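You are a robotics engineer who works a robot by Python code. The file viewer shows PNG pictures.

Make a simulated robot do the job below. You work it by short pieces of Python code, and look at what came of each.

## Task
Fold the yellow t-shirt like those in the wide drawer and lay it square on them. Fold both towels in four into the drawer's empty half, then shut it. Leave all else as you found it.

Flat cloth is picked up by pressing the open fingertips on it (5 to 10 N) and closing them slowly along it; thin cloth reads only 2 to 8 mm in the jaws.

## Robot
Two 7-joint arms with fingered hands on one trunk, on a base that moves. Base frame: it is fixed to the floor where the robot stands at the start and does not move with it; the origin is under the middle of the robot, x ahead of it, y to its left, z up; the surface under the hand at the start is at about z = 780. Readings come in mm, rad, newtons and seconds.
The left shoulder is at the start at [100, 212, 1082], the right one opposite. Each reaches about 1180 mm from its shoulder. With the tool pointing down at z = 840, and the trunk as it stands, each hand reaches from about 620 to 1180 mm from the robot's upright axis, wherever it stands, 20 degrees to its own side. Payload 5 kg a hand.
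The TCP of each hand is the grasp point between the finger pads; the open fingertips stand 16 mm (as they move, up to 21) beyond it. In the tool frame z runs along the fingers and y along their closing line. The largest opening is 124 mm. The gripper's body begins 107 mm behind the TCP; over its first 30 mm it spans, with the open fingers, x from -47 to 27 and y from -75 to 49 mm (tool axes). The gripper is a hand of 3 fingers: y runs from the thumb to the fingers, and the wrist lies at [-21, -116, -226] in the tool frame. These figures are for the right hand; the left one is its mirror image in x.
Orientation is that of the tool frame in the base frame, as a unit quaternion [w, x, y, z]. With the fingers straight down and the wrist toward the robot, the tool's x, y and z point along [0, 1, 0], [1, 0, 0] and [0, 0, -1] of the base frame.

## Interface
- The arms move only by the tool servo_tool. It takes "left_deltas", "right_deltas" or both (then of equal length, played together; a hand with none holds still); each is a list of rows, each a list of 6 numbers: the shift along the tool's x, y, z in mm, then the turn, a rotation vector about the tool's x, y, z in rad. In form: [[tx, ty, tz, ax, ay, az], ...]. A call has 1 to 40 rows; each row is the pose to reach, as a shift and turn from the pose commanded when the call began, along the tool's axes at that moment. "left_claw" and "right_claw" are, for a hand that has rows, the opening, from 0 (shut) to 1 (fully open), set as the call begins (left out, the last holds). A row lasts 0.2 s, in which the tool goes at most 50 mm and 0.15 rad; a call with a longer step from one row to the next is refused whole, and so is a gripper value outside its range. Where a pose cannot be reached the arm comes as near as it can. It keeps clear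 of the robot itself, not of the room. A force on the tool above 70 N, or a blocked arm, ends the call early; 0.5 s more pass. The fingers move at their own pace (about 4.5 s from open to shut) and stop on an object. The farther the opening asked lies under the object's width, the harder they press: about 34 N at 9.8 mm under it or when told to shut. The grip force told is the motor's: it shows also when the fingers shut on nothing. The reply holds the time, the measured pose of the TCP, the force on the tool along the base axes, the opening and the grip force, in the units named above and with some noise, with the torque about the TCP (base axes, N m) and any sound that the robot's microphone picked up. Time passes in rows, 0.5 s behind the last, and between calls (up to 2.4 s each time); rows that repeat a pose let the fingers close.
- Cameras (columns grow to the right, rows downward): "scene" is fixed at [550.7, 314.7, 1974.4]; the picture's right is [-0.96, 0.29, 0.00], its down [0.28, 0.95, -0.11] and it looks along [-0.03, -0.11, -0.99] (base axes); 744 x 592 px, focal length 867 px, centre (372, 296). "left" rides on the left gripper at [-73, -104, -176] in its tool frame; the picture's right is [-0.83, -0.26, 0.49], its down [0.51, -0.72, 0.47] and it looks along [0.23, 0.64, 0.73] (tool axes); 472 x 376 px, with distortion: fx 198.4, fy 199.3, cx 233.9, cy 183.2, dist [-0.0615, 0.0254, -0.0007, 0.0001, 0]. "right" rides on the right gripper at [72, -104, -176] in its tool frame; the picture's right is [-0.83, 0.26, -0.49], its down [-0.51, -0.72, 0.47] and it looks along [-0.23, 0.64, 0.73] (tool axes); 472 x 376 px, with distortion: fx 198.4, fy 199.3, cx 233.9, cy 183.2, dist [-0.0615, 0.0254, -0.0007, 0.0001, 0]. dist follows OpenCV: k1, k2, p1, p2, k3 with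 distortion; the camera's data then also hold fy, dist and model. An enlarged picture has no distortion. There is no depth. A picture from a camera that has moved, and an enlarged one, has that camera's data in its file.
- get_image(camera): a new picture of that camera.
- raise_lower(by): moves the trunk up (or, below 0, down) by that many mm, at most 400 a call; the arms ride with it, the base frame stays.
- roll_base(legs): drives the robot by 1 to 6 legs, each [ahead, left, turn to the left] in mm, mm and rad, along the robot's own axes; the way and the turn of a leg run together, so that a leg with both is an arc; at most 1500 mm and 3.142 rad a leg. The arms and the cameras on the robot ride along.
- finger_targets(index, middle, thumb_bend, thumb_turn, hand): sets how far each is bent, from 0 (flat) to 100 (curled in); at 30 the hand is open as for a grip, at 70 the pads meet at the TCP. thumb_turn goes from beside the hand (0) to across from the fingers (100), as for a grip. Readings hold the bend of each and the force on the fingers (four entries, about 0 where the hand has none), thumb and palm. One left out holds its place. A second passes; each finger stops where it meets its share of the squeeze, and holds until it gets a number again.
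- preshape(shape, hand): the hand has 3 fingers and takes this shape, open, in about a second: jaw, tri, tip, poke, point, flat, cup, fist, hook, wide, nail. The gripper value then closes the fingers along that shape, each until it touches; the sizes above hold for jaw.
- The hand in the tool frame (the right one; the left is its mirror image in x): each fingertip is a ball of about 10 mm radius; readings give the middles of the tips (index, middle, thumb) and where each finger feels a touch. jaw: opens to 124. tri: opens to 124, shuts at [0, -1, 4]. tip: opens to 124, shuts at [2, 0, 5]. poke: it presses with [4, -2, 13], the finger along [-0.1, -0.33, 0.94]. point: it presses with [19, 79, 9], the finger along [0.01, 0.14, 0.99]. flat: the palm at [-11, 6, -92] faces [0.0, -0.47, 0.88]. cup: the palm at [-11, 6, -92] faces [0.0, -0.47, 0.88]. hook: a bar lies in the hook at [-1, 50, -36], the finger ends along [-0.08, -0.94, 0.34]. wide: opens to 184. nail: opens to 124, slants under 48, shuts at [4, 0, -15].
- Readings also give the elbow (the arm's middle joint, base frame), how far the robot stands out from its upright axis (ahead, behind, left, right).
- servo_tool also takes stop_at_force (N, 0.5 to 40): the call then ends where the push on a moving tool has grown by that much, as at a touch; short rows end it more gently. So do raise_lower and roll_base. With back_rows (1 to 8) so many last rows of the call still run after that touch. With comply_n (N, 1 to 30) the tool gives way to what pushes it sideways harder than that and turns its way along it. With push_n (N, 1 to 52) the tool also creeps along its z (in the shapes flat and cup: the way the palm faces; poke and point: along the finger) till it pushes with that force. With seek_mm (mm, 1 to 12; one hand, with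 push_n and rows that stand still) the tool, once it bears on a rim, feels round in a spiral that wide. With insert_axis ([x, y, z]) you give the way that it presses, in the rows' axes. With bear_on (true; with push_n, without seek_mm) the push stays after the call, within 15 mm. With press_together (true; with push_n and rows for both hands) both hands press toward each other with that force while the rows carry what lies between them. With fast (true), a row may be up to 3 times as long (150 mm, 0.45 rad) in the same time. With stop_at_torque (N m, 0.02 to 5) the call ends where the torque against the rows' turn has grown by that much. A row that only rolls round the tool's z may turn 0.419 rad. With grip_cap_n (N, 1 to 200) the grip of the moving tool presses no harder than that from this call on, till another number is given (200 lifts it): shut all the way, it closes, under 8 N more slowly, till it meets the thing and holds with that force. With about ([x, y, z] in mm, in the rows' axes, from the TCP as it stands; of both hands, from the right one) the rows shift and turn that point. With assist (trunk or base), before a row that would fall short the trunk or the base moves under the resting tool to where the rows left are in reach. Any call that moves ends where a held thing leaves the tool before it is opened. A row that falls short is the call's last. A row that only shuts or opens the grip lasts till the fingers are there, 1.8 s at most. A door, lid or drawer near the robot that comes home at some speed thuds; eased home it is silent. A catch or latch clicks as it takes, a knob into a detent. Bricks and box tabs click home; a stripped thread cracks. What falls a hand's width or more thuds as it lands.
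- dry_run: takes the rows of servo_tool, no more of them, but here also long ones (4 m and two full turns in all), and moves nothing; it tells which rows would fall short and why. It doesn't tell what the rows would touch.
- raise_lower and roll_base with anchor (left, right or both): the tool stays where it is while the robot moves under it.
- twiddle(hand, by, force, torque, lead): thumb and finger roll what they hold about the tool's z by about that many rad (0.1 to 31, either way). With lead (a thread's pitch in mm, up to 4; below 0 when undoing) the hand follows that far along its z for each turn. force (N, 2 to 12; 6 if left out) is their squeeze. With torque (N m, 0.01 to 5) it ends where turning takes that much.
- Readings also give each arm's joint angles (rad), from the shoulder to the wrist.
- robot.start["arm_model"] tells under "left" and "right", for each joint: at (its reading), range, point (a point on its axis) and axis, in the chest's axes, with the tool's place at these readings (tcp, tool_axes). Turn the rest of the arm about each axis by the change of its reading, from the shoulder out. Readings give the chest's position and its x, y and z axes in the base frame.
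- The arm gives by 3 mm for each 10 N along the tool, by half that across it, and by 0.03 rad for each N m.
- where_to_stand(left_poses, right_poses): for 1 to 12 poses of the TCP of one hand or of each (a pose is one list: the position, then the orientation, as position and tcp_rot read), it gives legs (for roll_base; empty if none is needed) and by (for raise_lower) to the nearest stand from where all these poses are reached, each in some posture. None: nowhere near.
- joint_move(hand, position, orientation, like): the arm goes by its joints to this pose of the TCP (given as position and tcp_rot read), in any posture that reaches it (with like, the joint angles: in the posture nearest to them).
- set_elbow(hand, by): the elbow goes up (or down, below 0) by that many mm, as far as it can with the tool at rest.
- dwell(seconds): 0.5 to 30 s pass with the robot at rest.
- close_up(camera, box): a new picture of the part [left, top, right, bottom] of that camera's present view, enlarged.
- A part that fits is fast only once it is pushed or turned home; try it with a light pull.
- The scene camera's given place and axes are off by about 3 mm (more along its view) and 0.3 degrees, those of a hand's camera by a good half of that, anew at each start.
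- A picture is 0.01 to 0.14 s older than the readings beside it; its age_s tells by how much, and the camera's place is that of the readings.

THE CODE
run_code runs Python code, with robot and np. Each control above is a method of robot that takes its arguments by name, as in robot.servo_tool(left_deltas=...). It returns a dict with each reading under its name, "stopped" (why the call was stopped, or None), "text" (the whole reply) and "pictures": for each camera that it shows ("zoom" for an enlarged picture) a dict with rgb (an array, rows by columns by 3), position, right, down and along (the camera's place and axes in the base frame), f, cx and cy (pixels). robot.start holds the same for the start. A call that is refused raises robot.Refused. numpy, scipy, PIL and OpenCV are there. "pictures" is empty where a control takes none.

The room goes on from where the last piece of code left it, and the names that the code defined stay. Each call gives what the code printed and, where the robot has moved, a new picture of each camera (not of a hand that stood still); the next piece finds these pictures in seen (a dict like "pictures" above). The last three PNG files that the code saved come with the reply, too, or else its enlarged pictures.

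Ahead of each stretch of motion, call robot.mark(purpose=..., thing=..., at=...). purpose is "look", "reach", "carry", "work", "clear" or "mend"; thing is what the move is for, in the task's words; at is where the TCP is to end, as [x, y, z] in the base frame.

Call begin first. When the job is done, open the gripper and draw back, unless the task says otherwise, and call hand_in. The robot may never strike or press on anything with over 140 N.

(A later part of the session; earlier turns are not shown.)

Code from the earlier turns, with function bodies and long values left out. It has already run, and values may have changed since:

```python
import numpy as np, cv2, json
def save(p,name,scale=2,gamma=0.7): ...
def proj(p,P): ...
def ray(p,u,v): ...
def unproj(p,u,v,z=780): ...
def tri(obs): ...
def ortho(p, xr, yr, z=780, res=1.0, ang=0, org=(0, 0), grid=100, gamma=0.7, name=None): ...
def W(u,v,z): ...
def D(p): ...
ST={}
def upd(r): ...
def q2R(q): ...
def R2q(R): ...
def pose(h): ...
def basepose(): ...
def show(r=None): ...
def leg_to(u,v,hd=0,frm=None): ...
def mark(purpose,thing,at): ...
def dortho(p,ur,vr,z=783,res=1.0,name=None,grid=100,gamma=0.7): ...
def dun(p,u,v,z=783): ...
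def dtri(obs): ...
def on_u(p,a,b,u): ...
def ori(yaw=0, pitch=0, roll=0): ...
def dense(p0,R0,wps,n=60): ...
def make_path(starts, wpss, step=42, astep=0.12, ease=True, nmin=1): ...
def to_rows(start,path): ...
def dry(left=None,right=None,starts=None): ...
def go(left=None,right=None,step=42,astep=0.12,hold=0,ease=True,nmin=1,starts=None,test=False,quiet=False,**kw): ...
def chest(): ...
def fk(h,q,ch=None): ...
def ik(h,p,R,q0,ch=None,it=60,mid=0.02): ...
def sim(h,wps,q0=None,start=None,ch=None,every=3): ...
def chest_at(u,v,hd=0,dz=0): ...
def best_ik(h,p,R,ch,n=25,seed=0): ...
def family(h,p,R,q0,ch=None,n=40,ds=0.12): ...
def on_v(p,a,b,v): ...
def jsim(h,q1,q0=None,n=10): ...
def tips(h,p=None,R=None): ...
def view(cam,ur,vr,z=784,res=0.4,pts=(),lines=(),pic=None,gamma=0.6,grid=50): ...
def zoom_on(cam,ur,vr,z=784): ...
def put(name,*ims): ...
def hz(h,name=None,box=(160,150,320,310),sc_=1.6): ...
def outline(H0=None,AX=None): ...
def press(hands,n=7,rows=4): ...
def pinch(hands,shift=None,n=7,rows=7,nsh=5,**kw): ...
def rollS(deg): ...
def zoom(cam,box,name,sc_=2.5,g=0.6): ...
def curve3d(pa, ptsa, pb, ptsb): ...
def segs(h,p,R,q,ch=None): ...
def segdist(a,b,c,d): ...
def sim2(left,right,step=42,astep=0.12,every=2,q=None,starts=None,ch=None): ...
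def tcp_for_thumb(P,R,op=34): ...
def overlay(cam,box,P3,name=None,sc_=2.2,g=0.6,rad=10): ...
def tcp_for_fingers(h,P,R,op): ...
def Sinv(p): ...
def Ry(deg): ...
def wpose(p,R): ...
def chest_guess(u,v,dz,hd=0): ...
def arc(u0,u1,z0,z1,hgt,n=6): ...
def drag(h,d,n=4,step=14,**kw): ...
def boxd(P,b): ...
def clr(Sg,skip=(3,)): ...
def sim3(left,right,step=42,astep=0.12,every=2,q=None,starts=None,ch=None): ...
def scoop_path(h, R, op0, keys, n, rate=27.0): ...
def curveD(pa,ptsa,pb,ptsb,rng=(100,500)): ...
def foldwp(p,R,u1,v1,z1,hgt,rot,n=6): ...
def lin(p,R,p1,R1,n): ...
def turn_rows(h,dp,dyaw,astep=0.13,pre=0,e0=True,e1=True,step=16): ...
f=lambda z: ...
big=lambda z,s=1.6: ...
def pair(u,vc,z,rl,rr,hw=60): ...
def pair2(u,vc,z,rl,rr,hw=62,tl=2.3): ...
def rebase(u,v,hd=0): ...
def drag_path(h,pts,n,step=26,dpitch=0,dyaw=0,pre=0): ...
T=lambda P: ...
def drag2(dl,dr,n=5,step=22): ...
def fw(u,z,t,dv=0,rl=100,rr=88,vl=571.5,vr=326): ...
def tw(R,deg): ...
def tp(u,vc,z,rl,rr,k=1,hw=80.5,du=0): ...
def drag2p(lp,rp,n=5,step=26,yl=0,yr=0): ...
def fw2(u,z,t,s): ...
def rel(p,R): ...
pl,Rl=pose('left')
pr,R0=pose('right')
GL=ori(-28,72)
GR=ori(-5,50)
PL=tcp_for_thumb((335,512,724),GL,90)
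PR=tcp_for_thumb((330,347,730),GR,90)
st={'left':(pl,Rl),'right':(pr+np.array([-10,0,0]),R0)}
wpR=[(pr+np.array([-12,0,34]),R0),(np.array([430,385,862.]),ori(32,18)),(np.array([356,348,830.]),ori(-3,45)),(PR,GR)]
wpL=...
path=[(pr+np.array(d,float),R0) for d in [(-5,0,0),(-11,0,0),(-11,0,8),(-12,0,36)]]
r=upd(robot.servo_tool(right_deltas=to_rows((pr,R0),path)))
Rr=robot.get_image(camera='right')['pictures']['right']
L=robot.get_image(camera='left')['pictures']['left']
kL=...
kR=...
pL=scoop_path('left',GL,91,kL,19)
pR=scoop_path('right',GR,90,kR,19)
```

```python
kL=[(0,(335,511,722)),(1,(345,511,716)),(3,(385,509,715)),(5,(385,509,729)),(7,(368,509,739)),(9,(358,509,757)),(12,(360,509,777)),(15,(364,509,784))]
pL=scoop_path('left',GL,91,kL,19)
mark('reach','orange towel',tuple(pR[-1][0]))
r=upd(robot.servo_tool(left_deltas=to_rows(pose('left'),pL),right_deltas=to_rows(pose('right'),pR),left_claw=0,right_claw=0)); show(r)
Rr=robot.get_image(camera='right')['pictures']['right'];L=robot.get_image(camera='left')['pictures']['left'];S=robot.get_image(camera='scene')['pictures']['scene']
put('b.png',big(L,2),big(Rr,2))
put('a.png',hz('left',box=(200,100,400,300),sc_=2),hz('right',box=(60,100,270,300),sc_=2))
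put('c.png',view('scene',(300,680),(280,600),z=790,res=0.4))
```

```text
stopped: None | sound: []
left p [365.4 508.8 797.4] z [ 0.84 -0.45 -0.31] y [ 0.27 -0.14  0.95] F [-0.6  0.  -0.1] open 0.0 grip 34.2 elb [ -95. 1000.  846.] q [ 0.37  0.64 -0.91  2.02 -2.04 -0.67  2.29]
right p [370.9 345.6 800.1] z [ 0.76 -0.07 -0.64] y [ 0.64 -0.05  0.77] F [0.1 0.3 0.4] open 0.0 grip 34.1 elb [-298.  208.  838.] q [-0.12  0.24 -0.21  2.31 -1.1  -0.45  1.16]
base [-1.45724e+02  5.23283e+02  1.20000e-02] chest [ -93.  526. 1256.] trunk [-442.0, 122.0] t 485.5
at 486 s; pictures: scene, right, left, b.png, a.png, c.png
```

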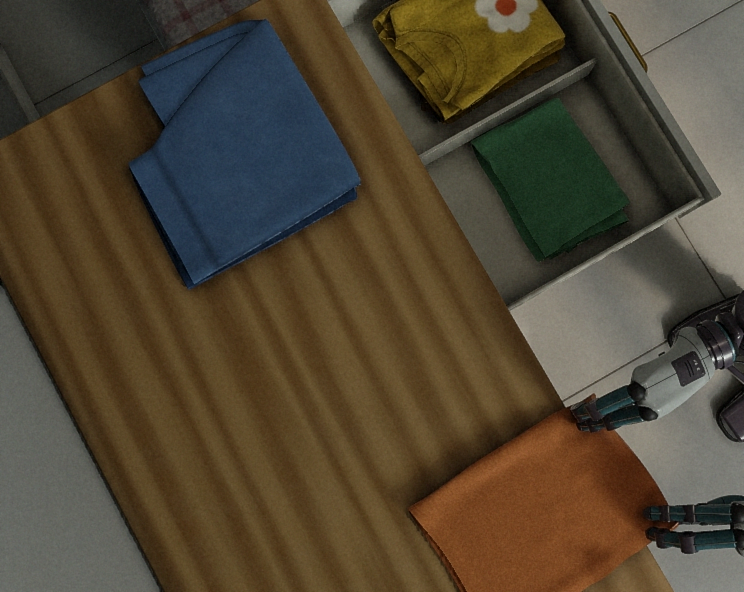

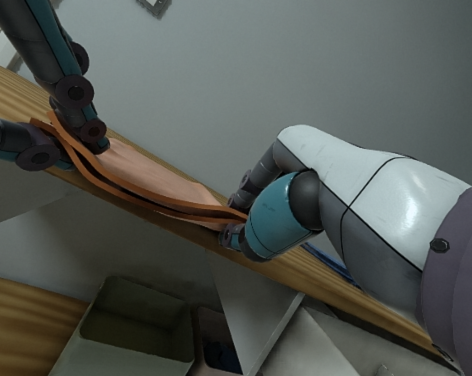

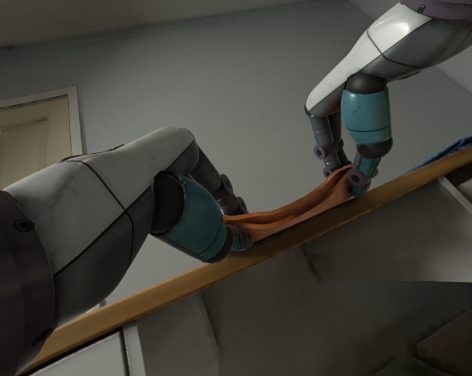

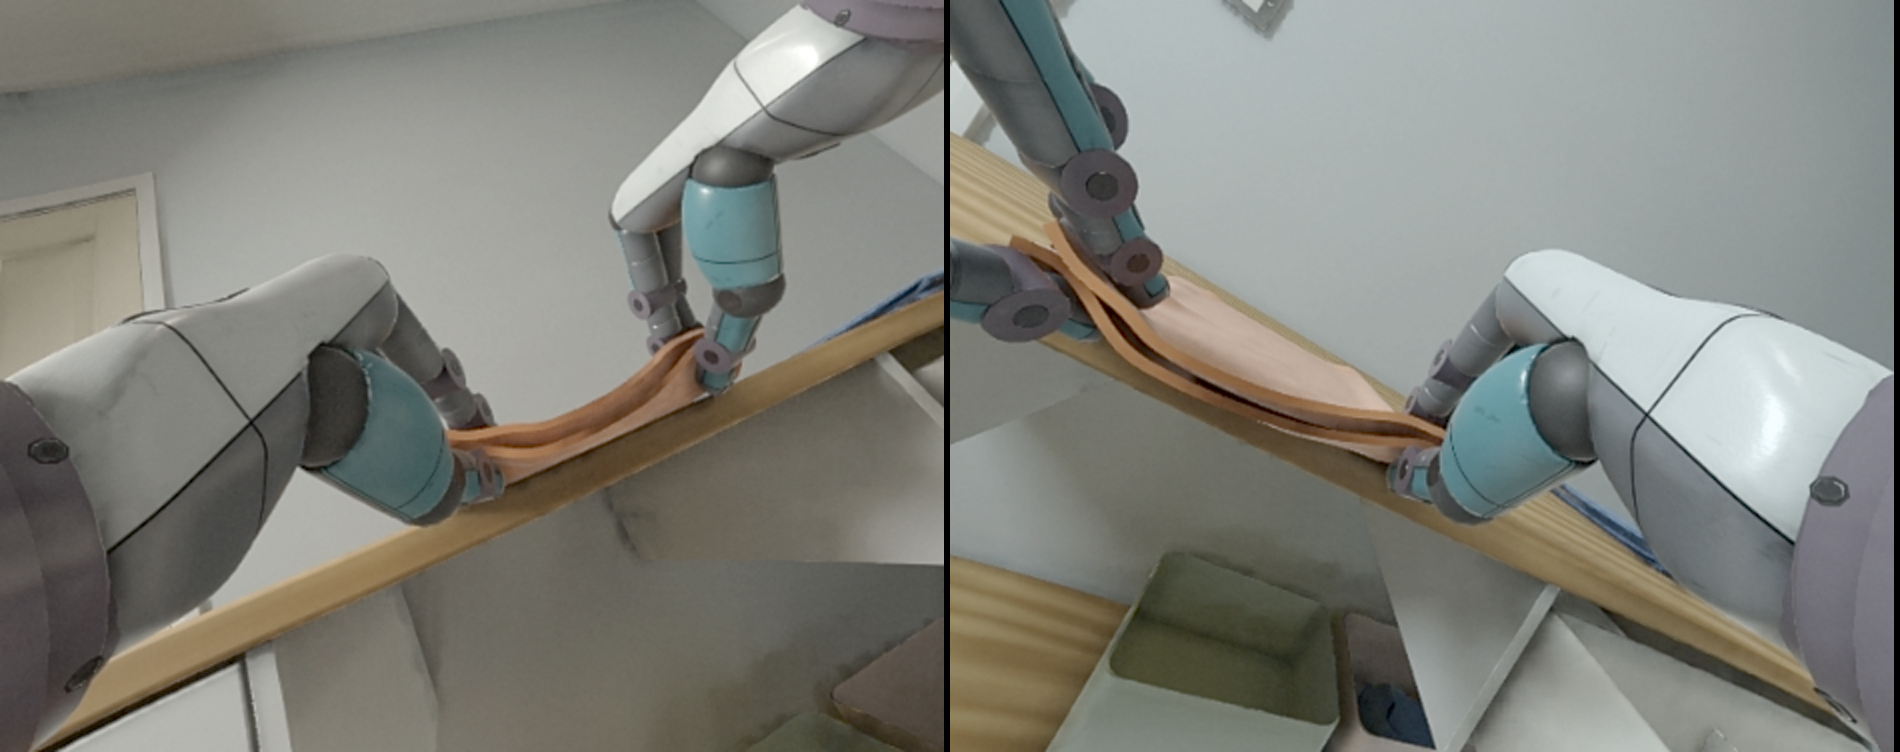

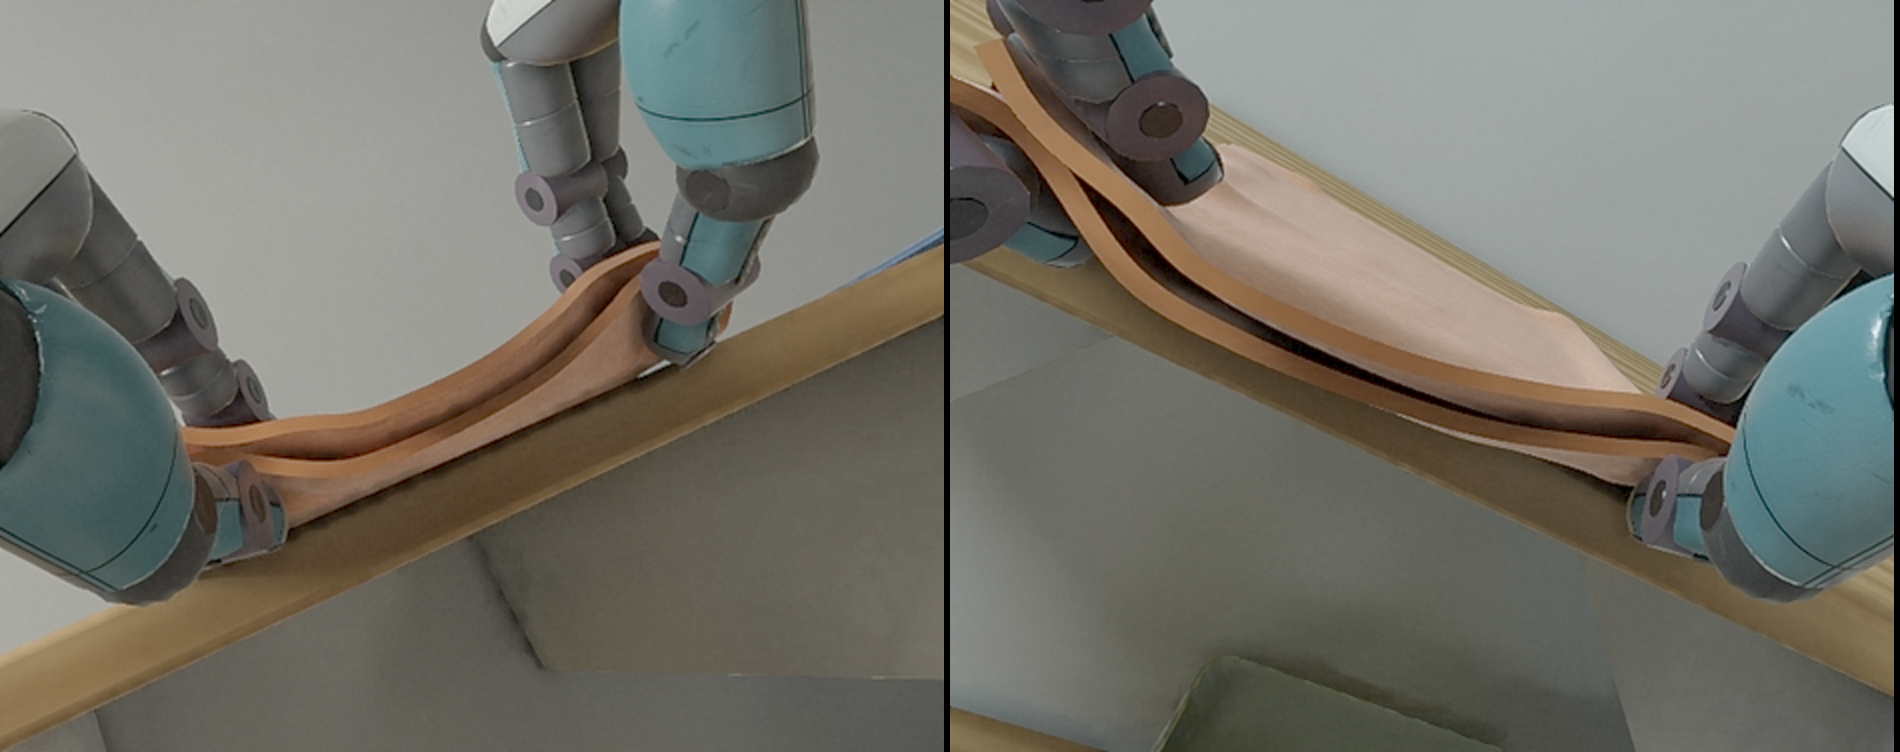

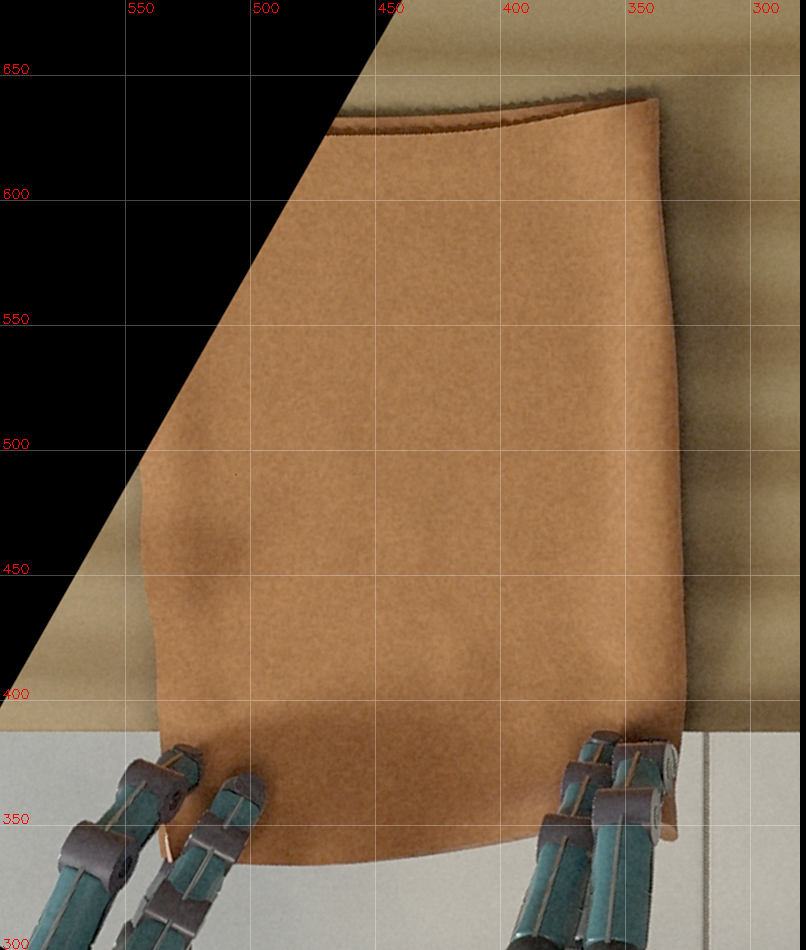

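```python
def tq(u,vc,z,rl,rr,k=1,du=0,hw=81.3):
    a,b=tp(u,vc,z,rl,rr,k,hw,du); return (a[0]-np.array([0,0,2.]),a[1]),b
wp=[tq(392,427,850,10,7,.1,-2),tq(450,426,932,26,17,.35,-1),tq(520,425,1012,42,27,.55),tq(570,424,1072,52,34,.7)]
wl=[a for a,b in wp];wr=[b for a,b in wp]
q=sim3(wl,wr,step=34,every=2)
go(left=wl,right=wr,step=34,test=True)
```

```text
0 gap 77  | l err0 j4:0.43 elb[-100  998  845] clr61(2 top) | r err0 j4:0.16 elb[-275  174  836] clr73(2 top)
2 gap 76  | l err0 j4:0.26 elb[-106  968  827] clr97(2 top) | r err0 j4:0.04 elb[-182  107  829] clr77(1 front)
4 gap 72  | l err0 j4:0.17 elb[  1 993 848] clr149(2 top) | r err0 j4:0.01 elb[-84  84 827] clr54(1 front)
6 gap 66  | l err0 j4:0.15 elb[ 94 985 873] clr198(1 top) | r err0 j4:0.04 elb[ 15  83 837] clr13(1 front)
8 gap 60  | l err0 j4:0.20 elb[175 964 908] clr170(1 top) | r err0 j4:0.12 elb[106  89 863] clr51(1 front)
10 gap 57  | l err0 j4:0.31 elb[243 940 953] clr148(1 top) | r err0 j4:0.24 elb[183  96 905] clr121(1 lwall)
11 gap 56  | l err0 j4:0.34 elb[257 936 966] clr150(1 top) | r err0 j4:0.28 elb[198  94 918] clr134(1 lwall)
12 rows: every row is in reach
left fingertips at the last pose, as now bent (base frame): [[449.0, 609.0, 1068.0], [445.0, 636.0, 1063.0], [429.0, 617.0, 1059.0]]
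right fingertips at the last pose, as now bent (base frame): [[483.0, 472.0, 1070.0], [487.0, 452.0, 1067.0], [466.0, 461.0, 1065.0]]
at 486 s; pictures: scene
```

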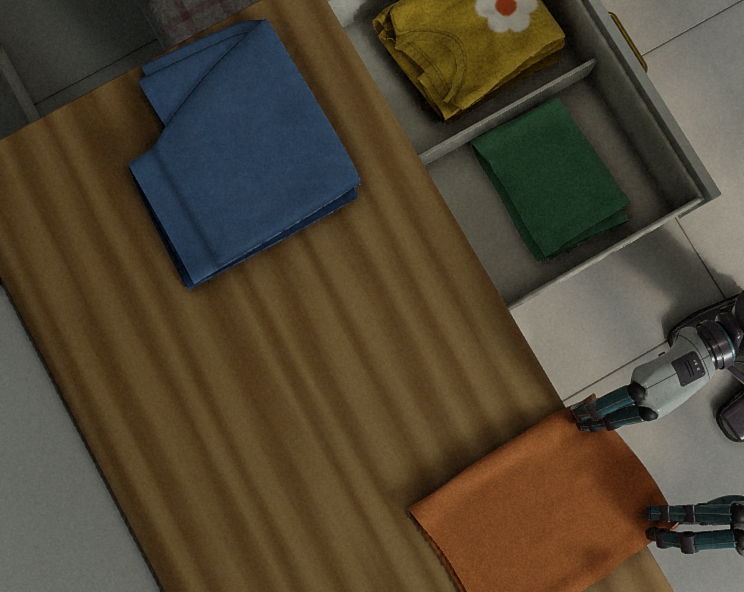

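```python
mark('carry','orange towel',(570,343,1072))
r=upd(robot.set_elbow(hand='right',by=80)); show(r)
q=sim3(wl,wr,step=34,every=2)
go(left=wl,right=wr,step=34,test=True)
```

```text
stopped: None | sound: []
left p [365.2 508.8 797.5] z [ 0.84 -0.45 -0.31] y [ 0.27 -0.14  0.95] F [-0.5  0.  -0.4] open 0.0 grip 34.1 elb [ -95. 1000.  847.] q [ 0.37  0.64 -0.91  2.02 -2.04 -0.67  2.29]
right p [370.6 345.7 800.5] z [ 0.76 -0.07 -0.65] y [ 0.64 -0.05  0.76] F [0.1 0.5 0.3] open 0.0 grip 33.5 elb [-98. -33. 919.] q [ 0.3   0.87 -0.85  2.31 -1.15 -1.16  1.61]
base [-1.45724e+02  5.23283e+02  1.20000e-02] chest [ -93.  526. 1257.] trunk [-442.0, 122.0] t 488.0
0 gap 77  | l err0 j4:0.44 elb[-100  998  846] clr61(2 top) | r err0 j4:0.16 elb[-93 -36 922] clr73(1 front)
2 gap 76  | l err0 j4:0.26 elb[-106  968  828] clr97(2 top) | r err0 j4:0.05 elb[-55 -42 928] clr115(1 front)
4 gap 72  | l err0 j4:0.17 elb[  1 993 849] clr149(2 top) | r err0 j4:0.01 elb[ -1 -42 936] clr114(1 front)
6 gap 66  | l err0 j4:0.15 elb[ 93 986 874] clr199(1 top) | r err0 j4:0.04 elb[ 61 -34 948] clr123(1 front)
8 gap 60  | l err0 j4:0.20 elb[175 964 909] clr171(1 top) | r err0 j4:0.12 elb[124 -20 967] clr154(1 front)
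10 gap 57  | l err0 j4:0.31 elb[243 941 954] clr150(1 top) | r err0 j4:0.25 elb[182  -4 997] clr205(1 front)
11 gap 56  | l err0 j4:0.34 elb[256 936 967] clr152(1 top) | r err0 j4:0.28 elb[ 194   -2 1007] clr220(1 front)
12 rows: every row is in reach
left fingertips at the last pose, as now bent (base frame): [[449.0, 609.0, 1068.0], [445.0, 636.0, 1063.0], [429.0, 617.0, 1059.0]]
right fingertips at the last pose, as now bent (base frame): [[482.0, 472.0, 1070.0], [486.0, 452.0, 1067.0], [465.0, 462.0, 1065.0]]
at 488 s; pictures: scene
```

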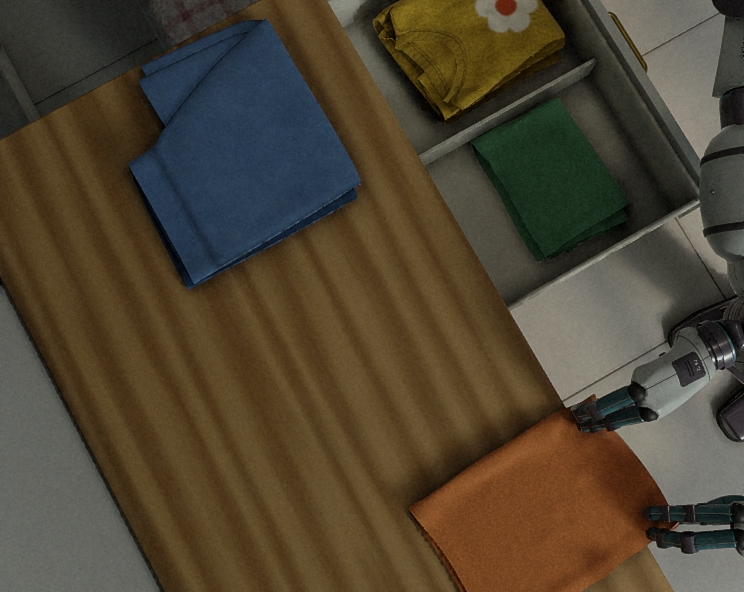

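```python
go(left=wl,right=wr,step=34)
Rr=robot.get_image(camera='right')['pictures']['right'];L=robot.get_image(camera='left')['pictures']['left'];S=robot.get_image(camera='scene')['pictures']['scene']
put('b.png',big(L,2),big(Rr,2))
l1=leg_to(-350,400,0); l2=leg_to(-485,105,0,frm=(-350,400,0)); print(l1,l2)
```

```text
stopped: None | sound: []
left p [ 568.6  503.8 1069.1] z [ 0.32 -0.28 -0.9 ] y [ 0.92 -0.14  0.37] F [-0.4 -0.  -0.6] open 0.0 grip 34.7 elb [256. 934. 966.] q [ 1.27  0.47 -0.75  2.18  0.39 -1.46  0.91]
right p [ 568.5  343.5 1072.7] z [ 0.29  0.09 -0.95] y [ 0.96 -0.06  0.28] F [ 0.3  0.5 -0.5] open 0.0 grip 34.0 elb [ 194.   -7. 1012.] q [ 1.21  0.78 -0.56  2.24  0.54 -1.57  0.93]
base [-1.45724e+02  5.23283e+02  1.20000e-02] chest [ -93.  526. 1257.] trunk [-442.0, 122.0] t 491.0
["left joints allow a turn about the tool's z of: [4.189, -0.698]", "right joints allow a turn about the tool's z of: [1.745, -4.189]"]
[-204.98478808649259, -122.10359512378749, -0.011530056529010596] [-135.0, -295.0, 0.0]
at 492 s; pictures: scene, right, left, b.png
```

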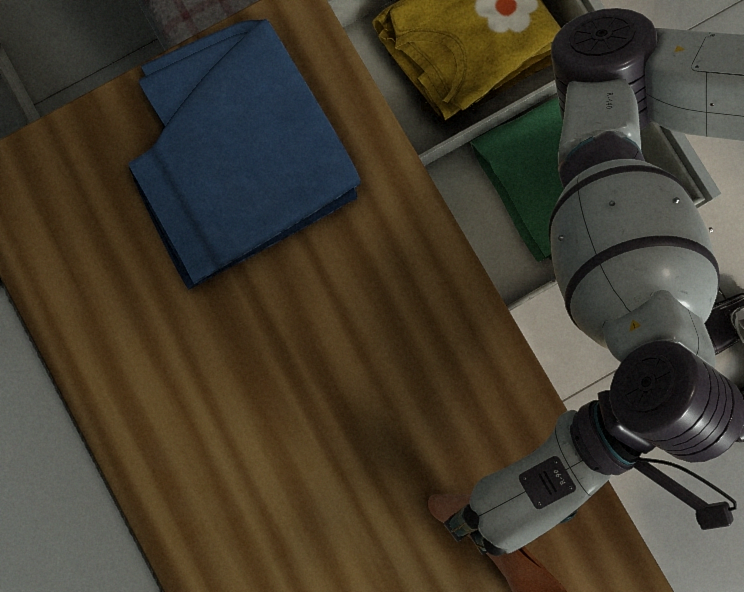

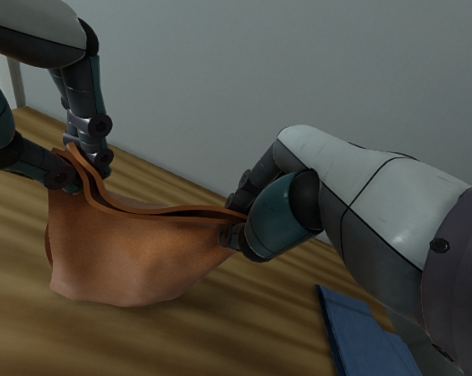

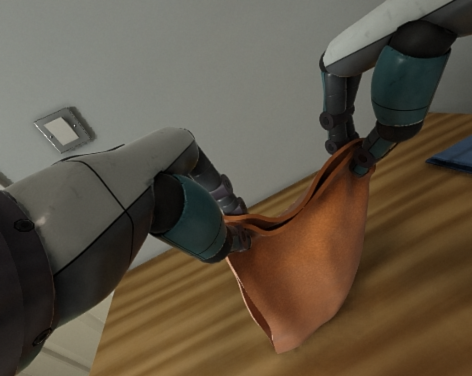

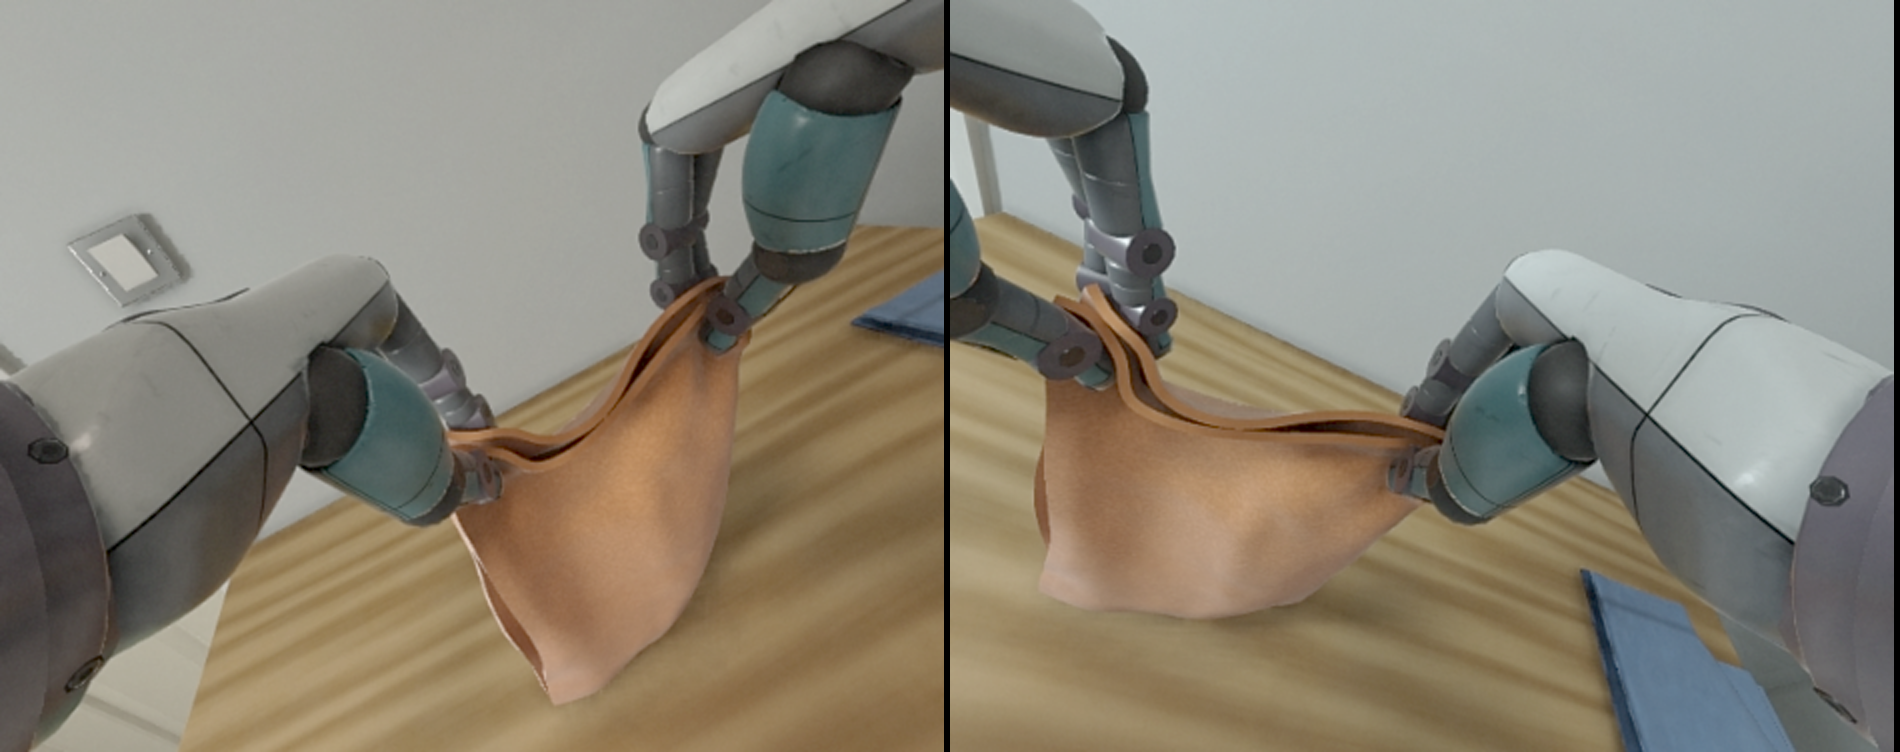

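```python
print('BL',dtri([(L,278,352),(Rr,46,291)]))
print('BR',dtri([(S,431,500),(Rr,176,298)]))
print(curveD(Rr,[(70,303),(100,306),(130,308),(155,304),(172,300)],L,[(278,352),(295,347),(315,332),(335,315),(350,290),(360,260)],rng=(200,600)))
Sg=robot.get_image(camera='scene')['pictures']['scene']
put('c.png',view('scene',(400,700),(250,600),z=800,res=0.5,pic=S))
```

```text
BL (array([543. , 535. , 816.2]), [array([1.5, 1.8]), array([ 0.8, -2.3])])
BR (array([604.5, 339.5, 786.5]), [array([ 0.4, -4.2]), array([-1.5, -2.4])])
[(array([499., 468., 940.]), np.float64(0.0)), (array([513., 443., 911.]), np.float64(0.2)), (array([574., 410., 743.]), np.float64(2.2)), (array([622., 361., 669.]), np.float64(0.0)), (array([618., 333., 729.]), np.float64(0.0))]
at 494 s; pictures: c.png
```

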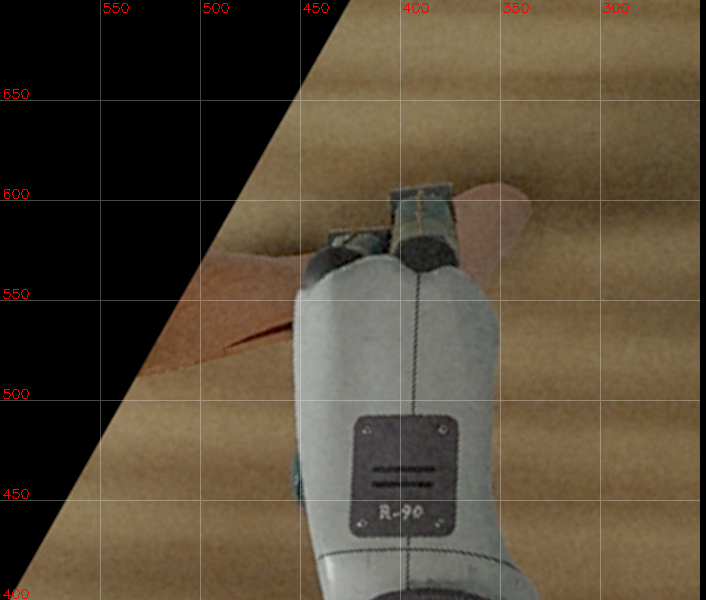

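```python
mark('carry','orange towel',(230,-75,1072))
r=upd(robot.roll_base(legs=[l1,l2])); show(r)
Rr=robot.get_image(camera='right')['pictures']['right'];L=robot.get_image(camera='left')['pictures']['left'];S=robot.get_image(camera='scene')['pictures']['scene']
put('b.png',big(L,2),big(Rr,2))
put('c.png',view('scene',(0,420),(-200,220),z=650,res=0.5,pic=S))
```

```text
stopped: None | sound: []
left p [ 231.5   81.8 1069.2] z [ 0.32 -0.28 -0.9 ] y [ 0.92 -0.15  0.37] F [-0.2 -0.1 -0.7] open 0.0 grip 33.6 elb [-79. 514. 966.] q [ 1.27  0.47 -0.75  2.18  0.39 -1.45  0.92]
right p [ 230.1  -79.2 1072.9] z [ 0.29  0.09 -0.95] y [ 0.96 -0.06  0.28] F [-0.1  0.8 -0.6] open 0.0 grip 33.8 elb [-147. -427. 1012.] q [ 1.22  0.78 -0.56  2.24  0.54 -1.57  0.93]
base [-4.83527e+02  1.03411e+02  4.00000e-03] chest [-430.  108. 1257.] trunk [-442.0, 121.0] t 498.4
at 500 s; pictures: scene, right, left, b.png, c.png
```

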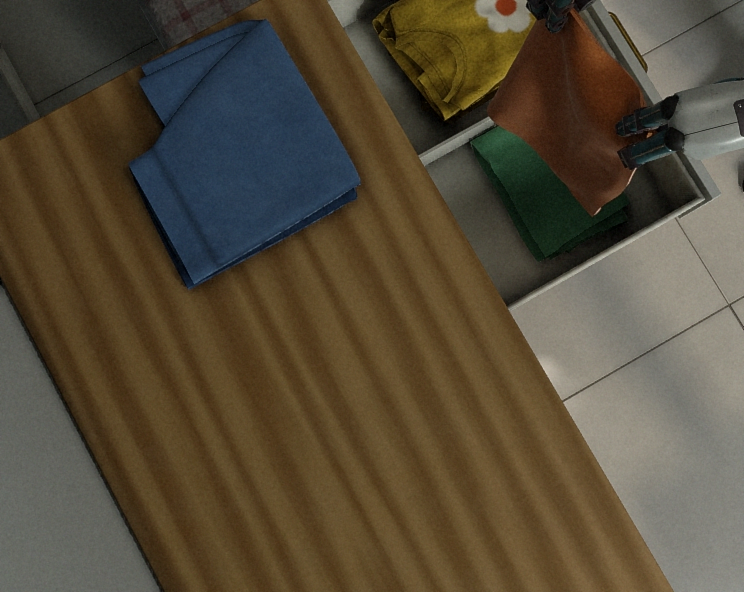

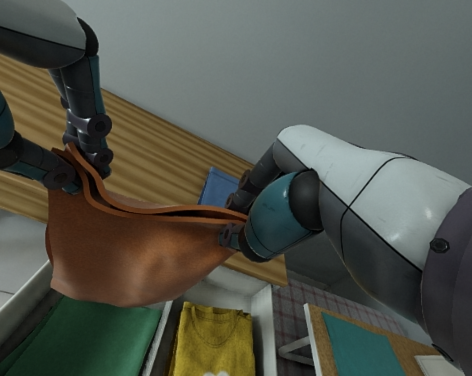

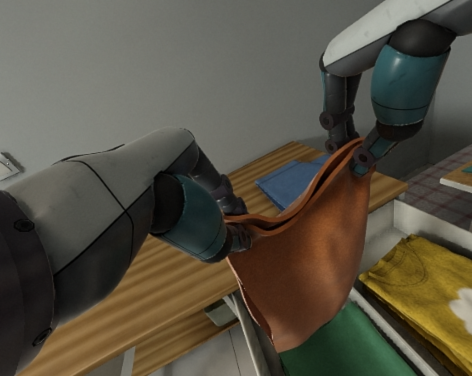

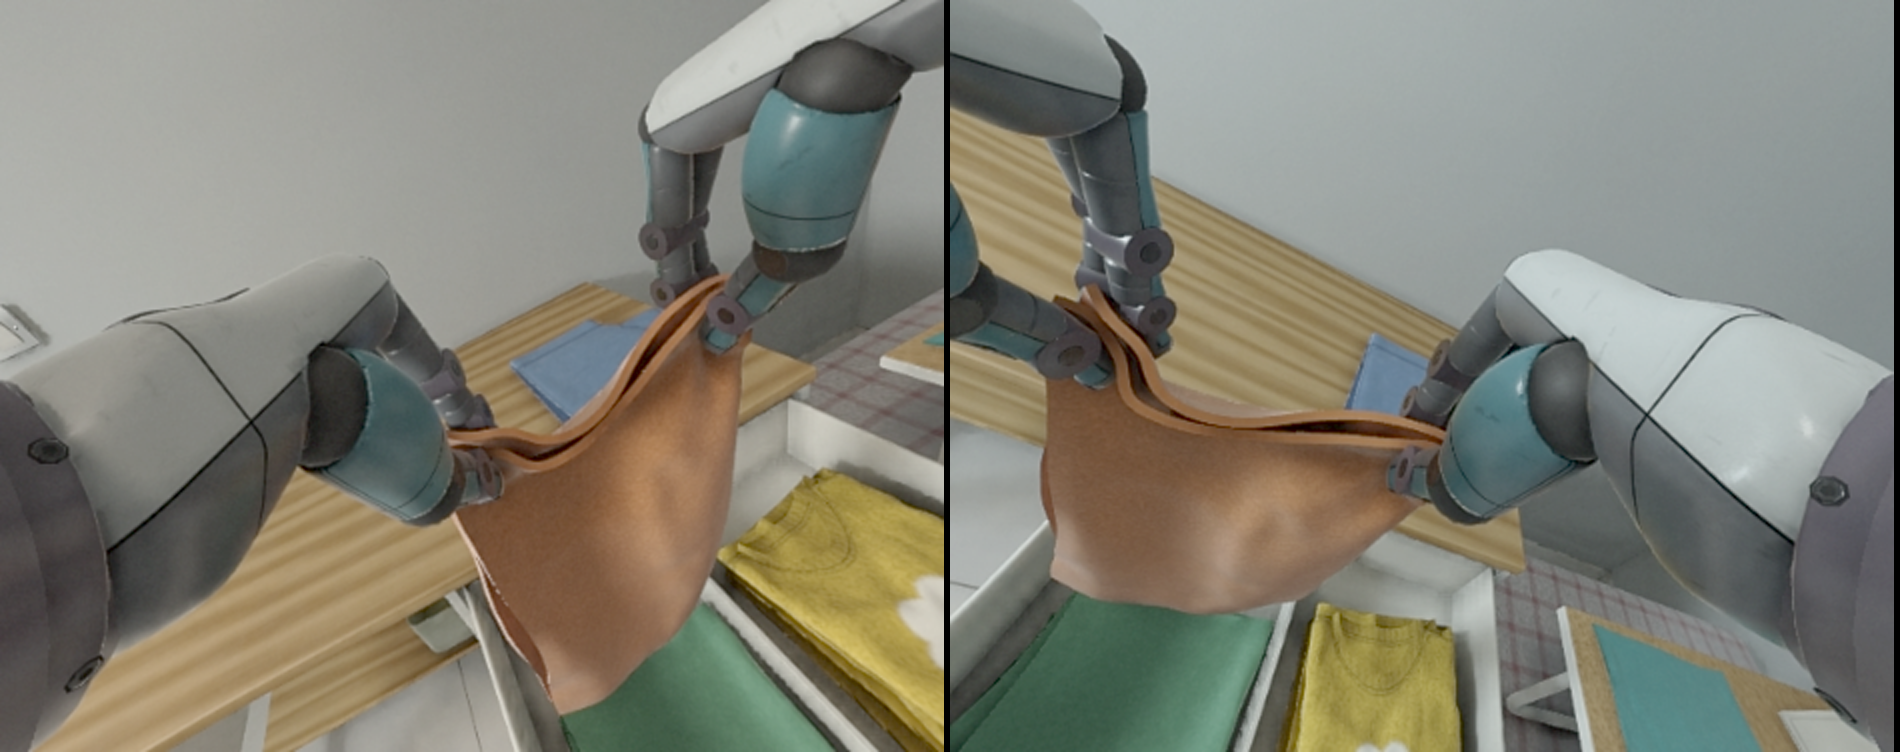

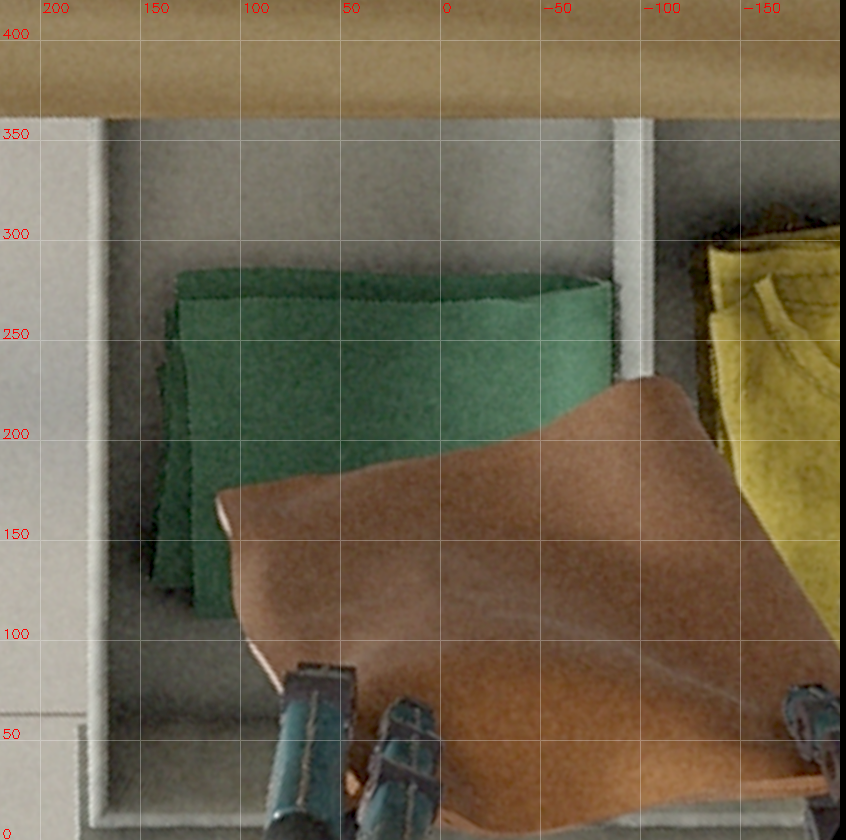

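```python
print('BL',dtri([(L,281,356),(Rr,52,289),(S,594,214)]))
print('BR',dtri([(S,489,113),(Rr,174,299)]))
put('c.png',view('scene',(100,350),(-150,200),z=800,res=0.35))
z=robot.close_up(camera='right',box=[20,220,220,376])['pictures']['zoom']; z2=robot.close_up(camera='left',box=[210,220,410,376])['pictures']['zoom']
put('e.png',big(z2,2),big(z,2))
```

```text
BL (array([214.3, 115.3, 782.9]), [array([-0.9,  0. ]), array([-1.4,  0.7]), array([-1.6, -1.1])])
BR (array([263.7, -86.1, 770.6]), [array([-1.2, -1.7]), array([-1.5, -0.2])])
at 500 s; pictures: c.png, e.png
```

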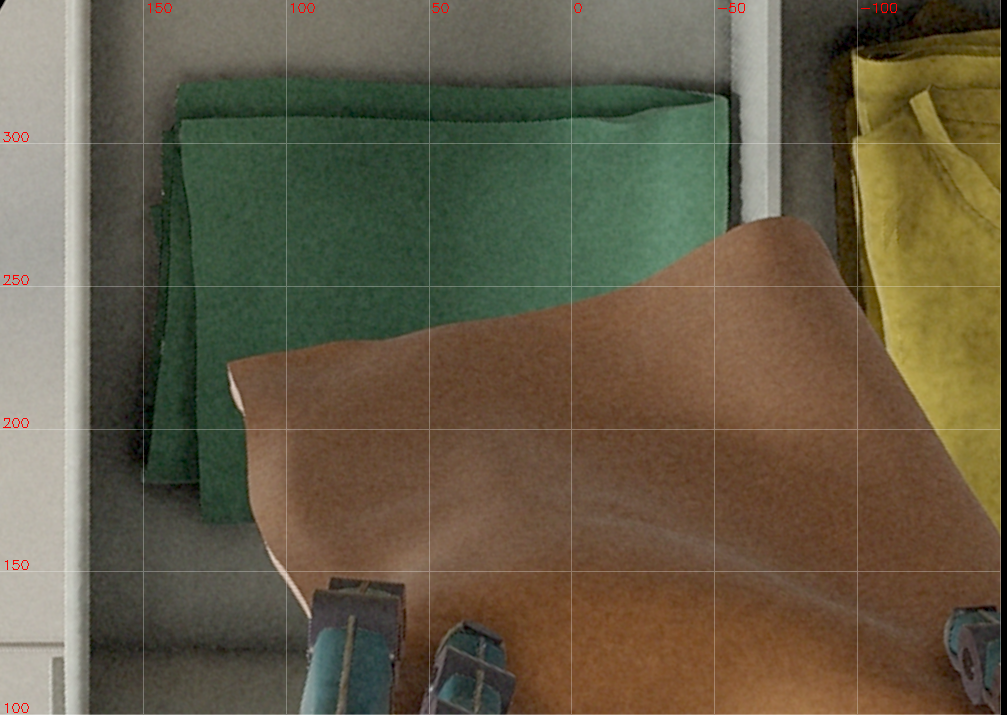

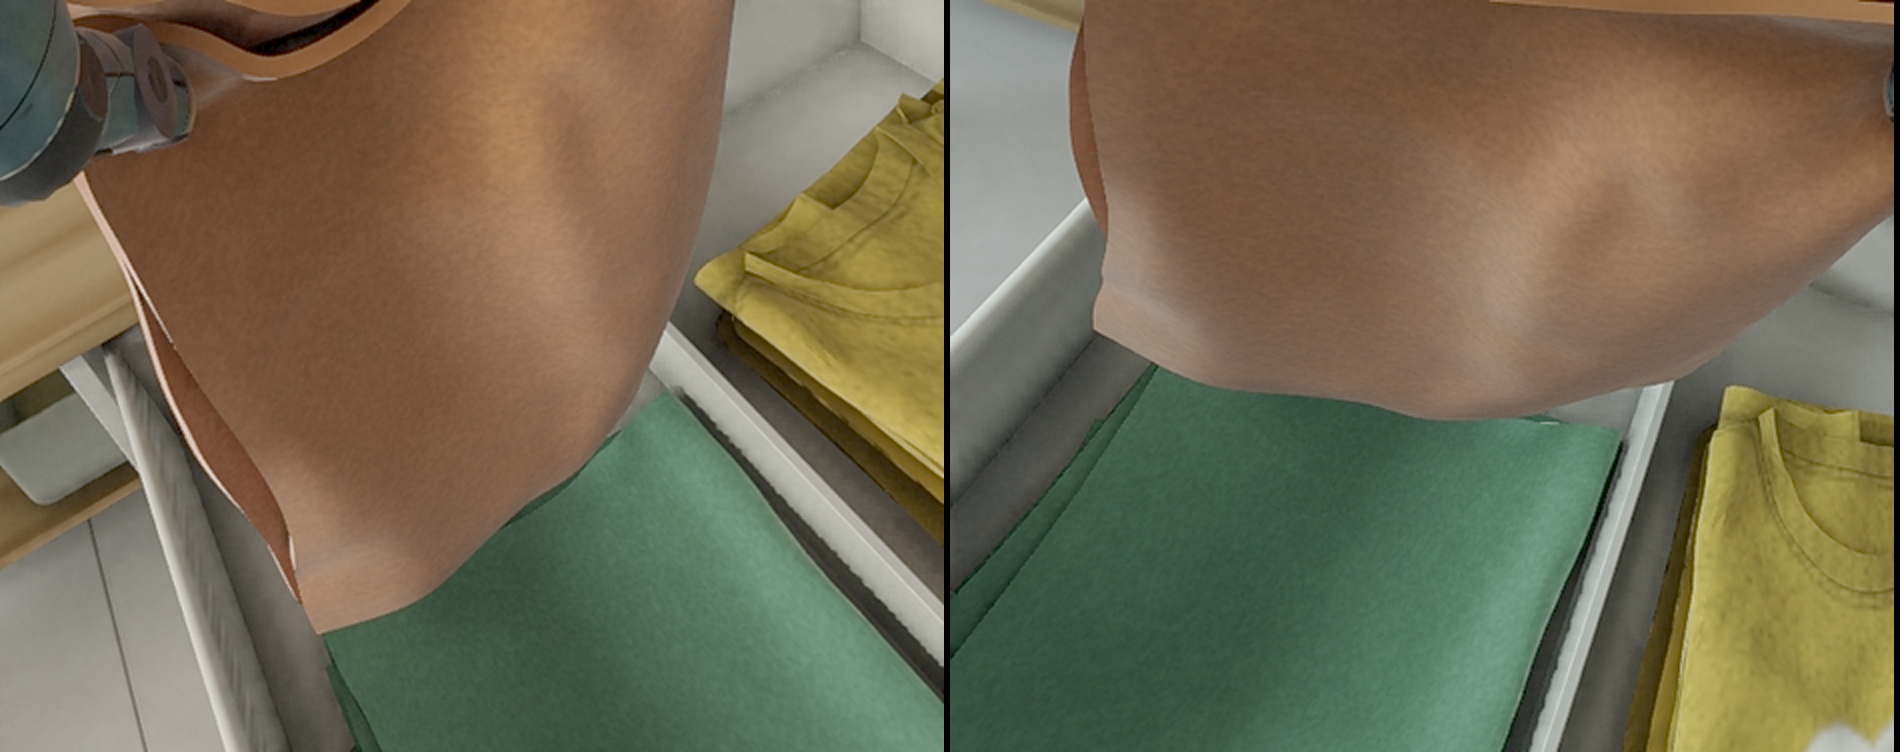

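```python
w1=[tq(258,8,1030,53,41,.85,4,82.5),tq(274,10,972,54,46,1,8,83)]
w2=[tq(270,10,944,56,46,1,7,83),tq(252,10,914,60,46,1,5,82.5),tq(216,12,882,63,47,1,2,82),tq(178,14,842,66,49,1,0,81.5),tq(140,17,800,69,51,1),tq(128,18,780,70,52,1)]
w3=[tq(146,19,760,78,60),tq(190,20,732,90,72),tq(222,21,710,99,80),tq(238,21,696,105,86)]
wp=w1+w2+w3
q=sim3([a for a,b in wp],[b for a,b in wp],step=30,every=3)
go(left=[a for a,b in wp],right=[b for a,b in wp],step=30,test=True)
```

```text
0 gap 57  | l err0 j4:0.36 elb[-80 518 966] clr301(1 front) | r err0 j4:0.31 elb[-143 -425 1013] clr246(1 front)
3 gap 67  | l err0 j4:0.49 elb[-93 521 953] clr263(2 top) | r err0 j4:0.47 elb[-144 -417 1002] clr234(1 front)
6 gap 59  | l err0 j4:0.50 elb[-120  527  931] clr206(2 top) | r err0 j4:0.45 elb[-181 -430  983] clr207(2 top)
9 gap 57  | l err0 j4:0.42 elb[-160  545  909] clr170(2 lwall) | r err0 j4:0.37 elb[-222 -447  972] clr185(2 front)
12 gap 55  | l err0 j4:0.39 elb[-203  559  889] clr95(2 front) | r err0 j4:0.34 elb[-261 -456  960] clr101(2 front)
15 gap 55  | l err0 j6:0.67 elb[-142  521  907] clr53(2 lwall) | r err0 j6:0.60 elb[-181 -403  953] clr92(2 div)
18 gap 54  | l err0 j6:0.61 elb[-84 465 931] clr9(2 lwall) | r err0 j6:0.50 elb[-109 -340  961] clr30(2 top)
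19 rows: every row is in reach
left fingertips at the last pose, as now bent (base frame): [[213.0, 142.0, 688.0], [206.0, 168.0, 686.0], [194.0, 151.0, 697.0]]
right fingertips at the last pose, as now bent (base frame): [[246.0, 4.0, 689.0], [246.0, -17.0, 687.0], [231.0, -7.0, 701.0]]
at 500 s; pictures: scene
```

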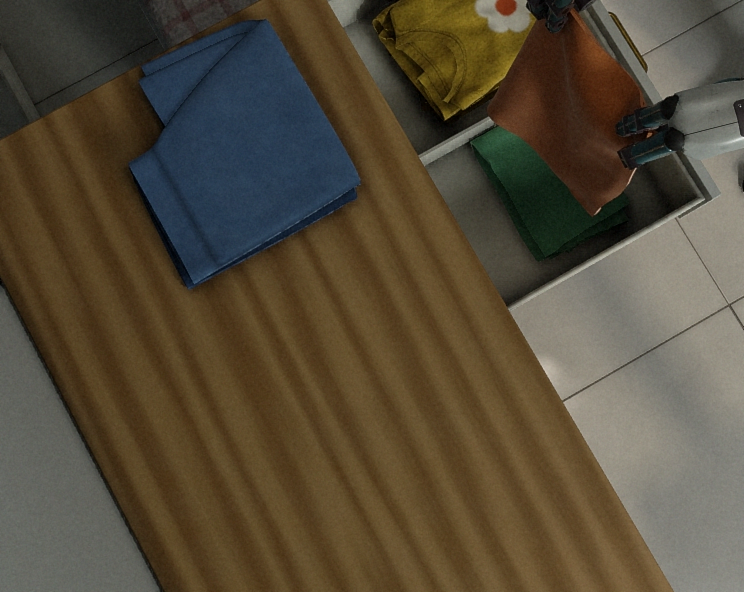

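```python
mark('carry','orange towel',tuple(w1[-1][1][0]))
go(left=[a for a,b in w1],right=[b for a,b in w1],step=22)
Rr=robot.get_image(camera='right')['pictures']['right'];L=robot.get_image(camera='left')['pictures']['left'];S=robot.get_image(camera='scene')['pictures']['scene']
put('b.png',big(L,2),big(Rr,2))
put('c.png',view('scene',(50,400),(-200,220),z=680,res=0.4))
```

```text
stopped: None | sound: []
left p [282.2  92.  969.1] z [ 0.31 -0.21 -0.93] y [ 0.93 -0.14  0.34] F [-0.4 -0.2 -0.5] open 0.0 grip 34.0 elb [-100.  514.  942.] q [ 1.2   0.47 -0.81  2.01  0.3  -1.31  0.87]
right p [265.5 -73.8 971.7] z [ 0.08  0.16 -0.98] y [ 1.   -0.06  0.07] F [ 0.2  1.  -0.2] open 0.0 grip 34.3 elb [-148. -404.  982.] q [ 1.16  0.72 -0.58  2.03  0.63 -1.49  0.87]
base [-4.83594e+02  1.03119e+02  4.00000e-03] chest [-431.  107. 1258.] trunk [-442.0, 121.0] t 501.3
["left joints allow a turn about the tool's z of: [4.014, -1.047]", "right joints allow a turn about the tool's z of: [1.92, -3.84]"]
at 503 s; pictures: scene, right, left, b.png, c.png
```

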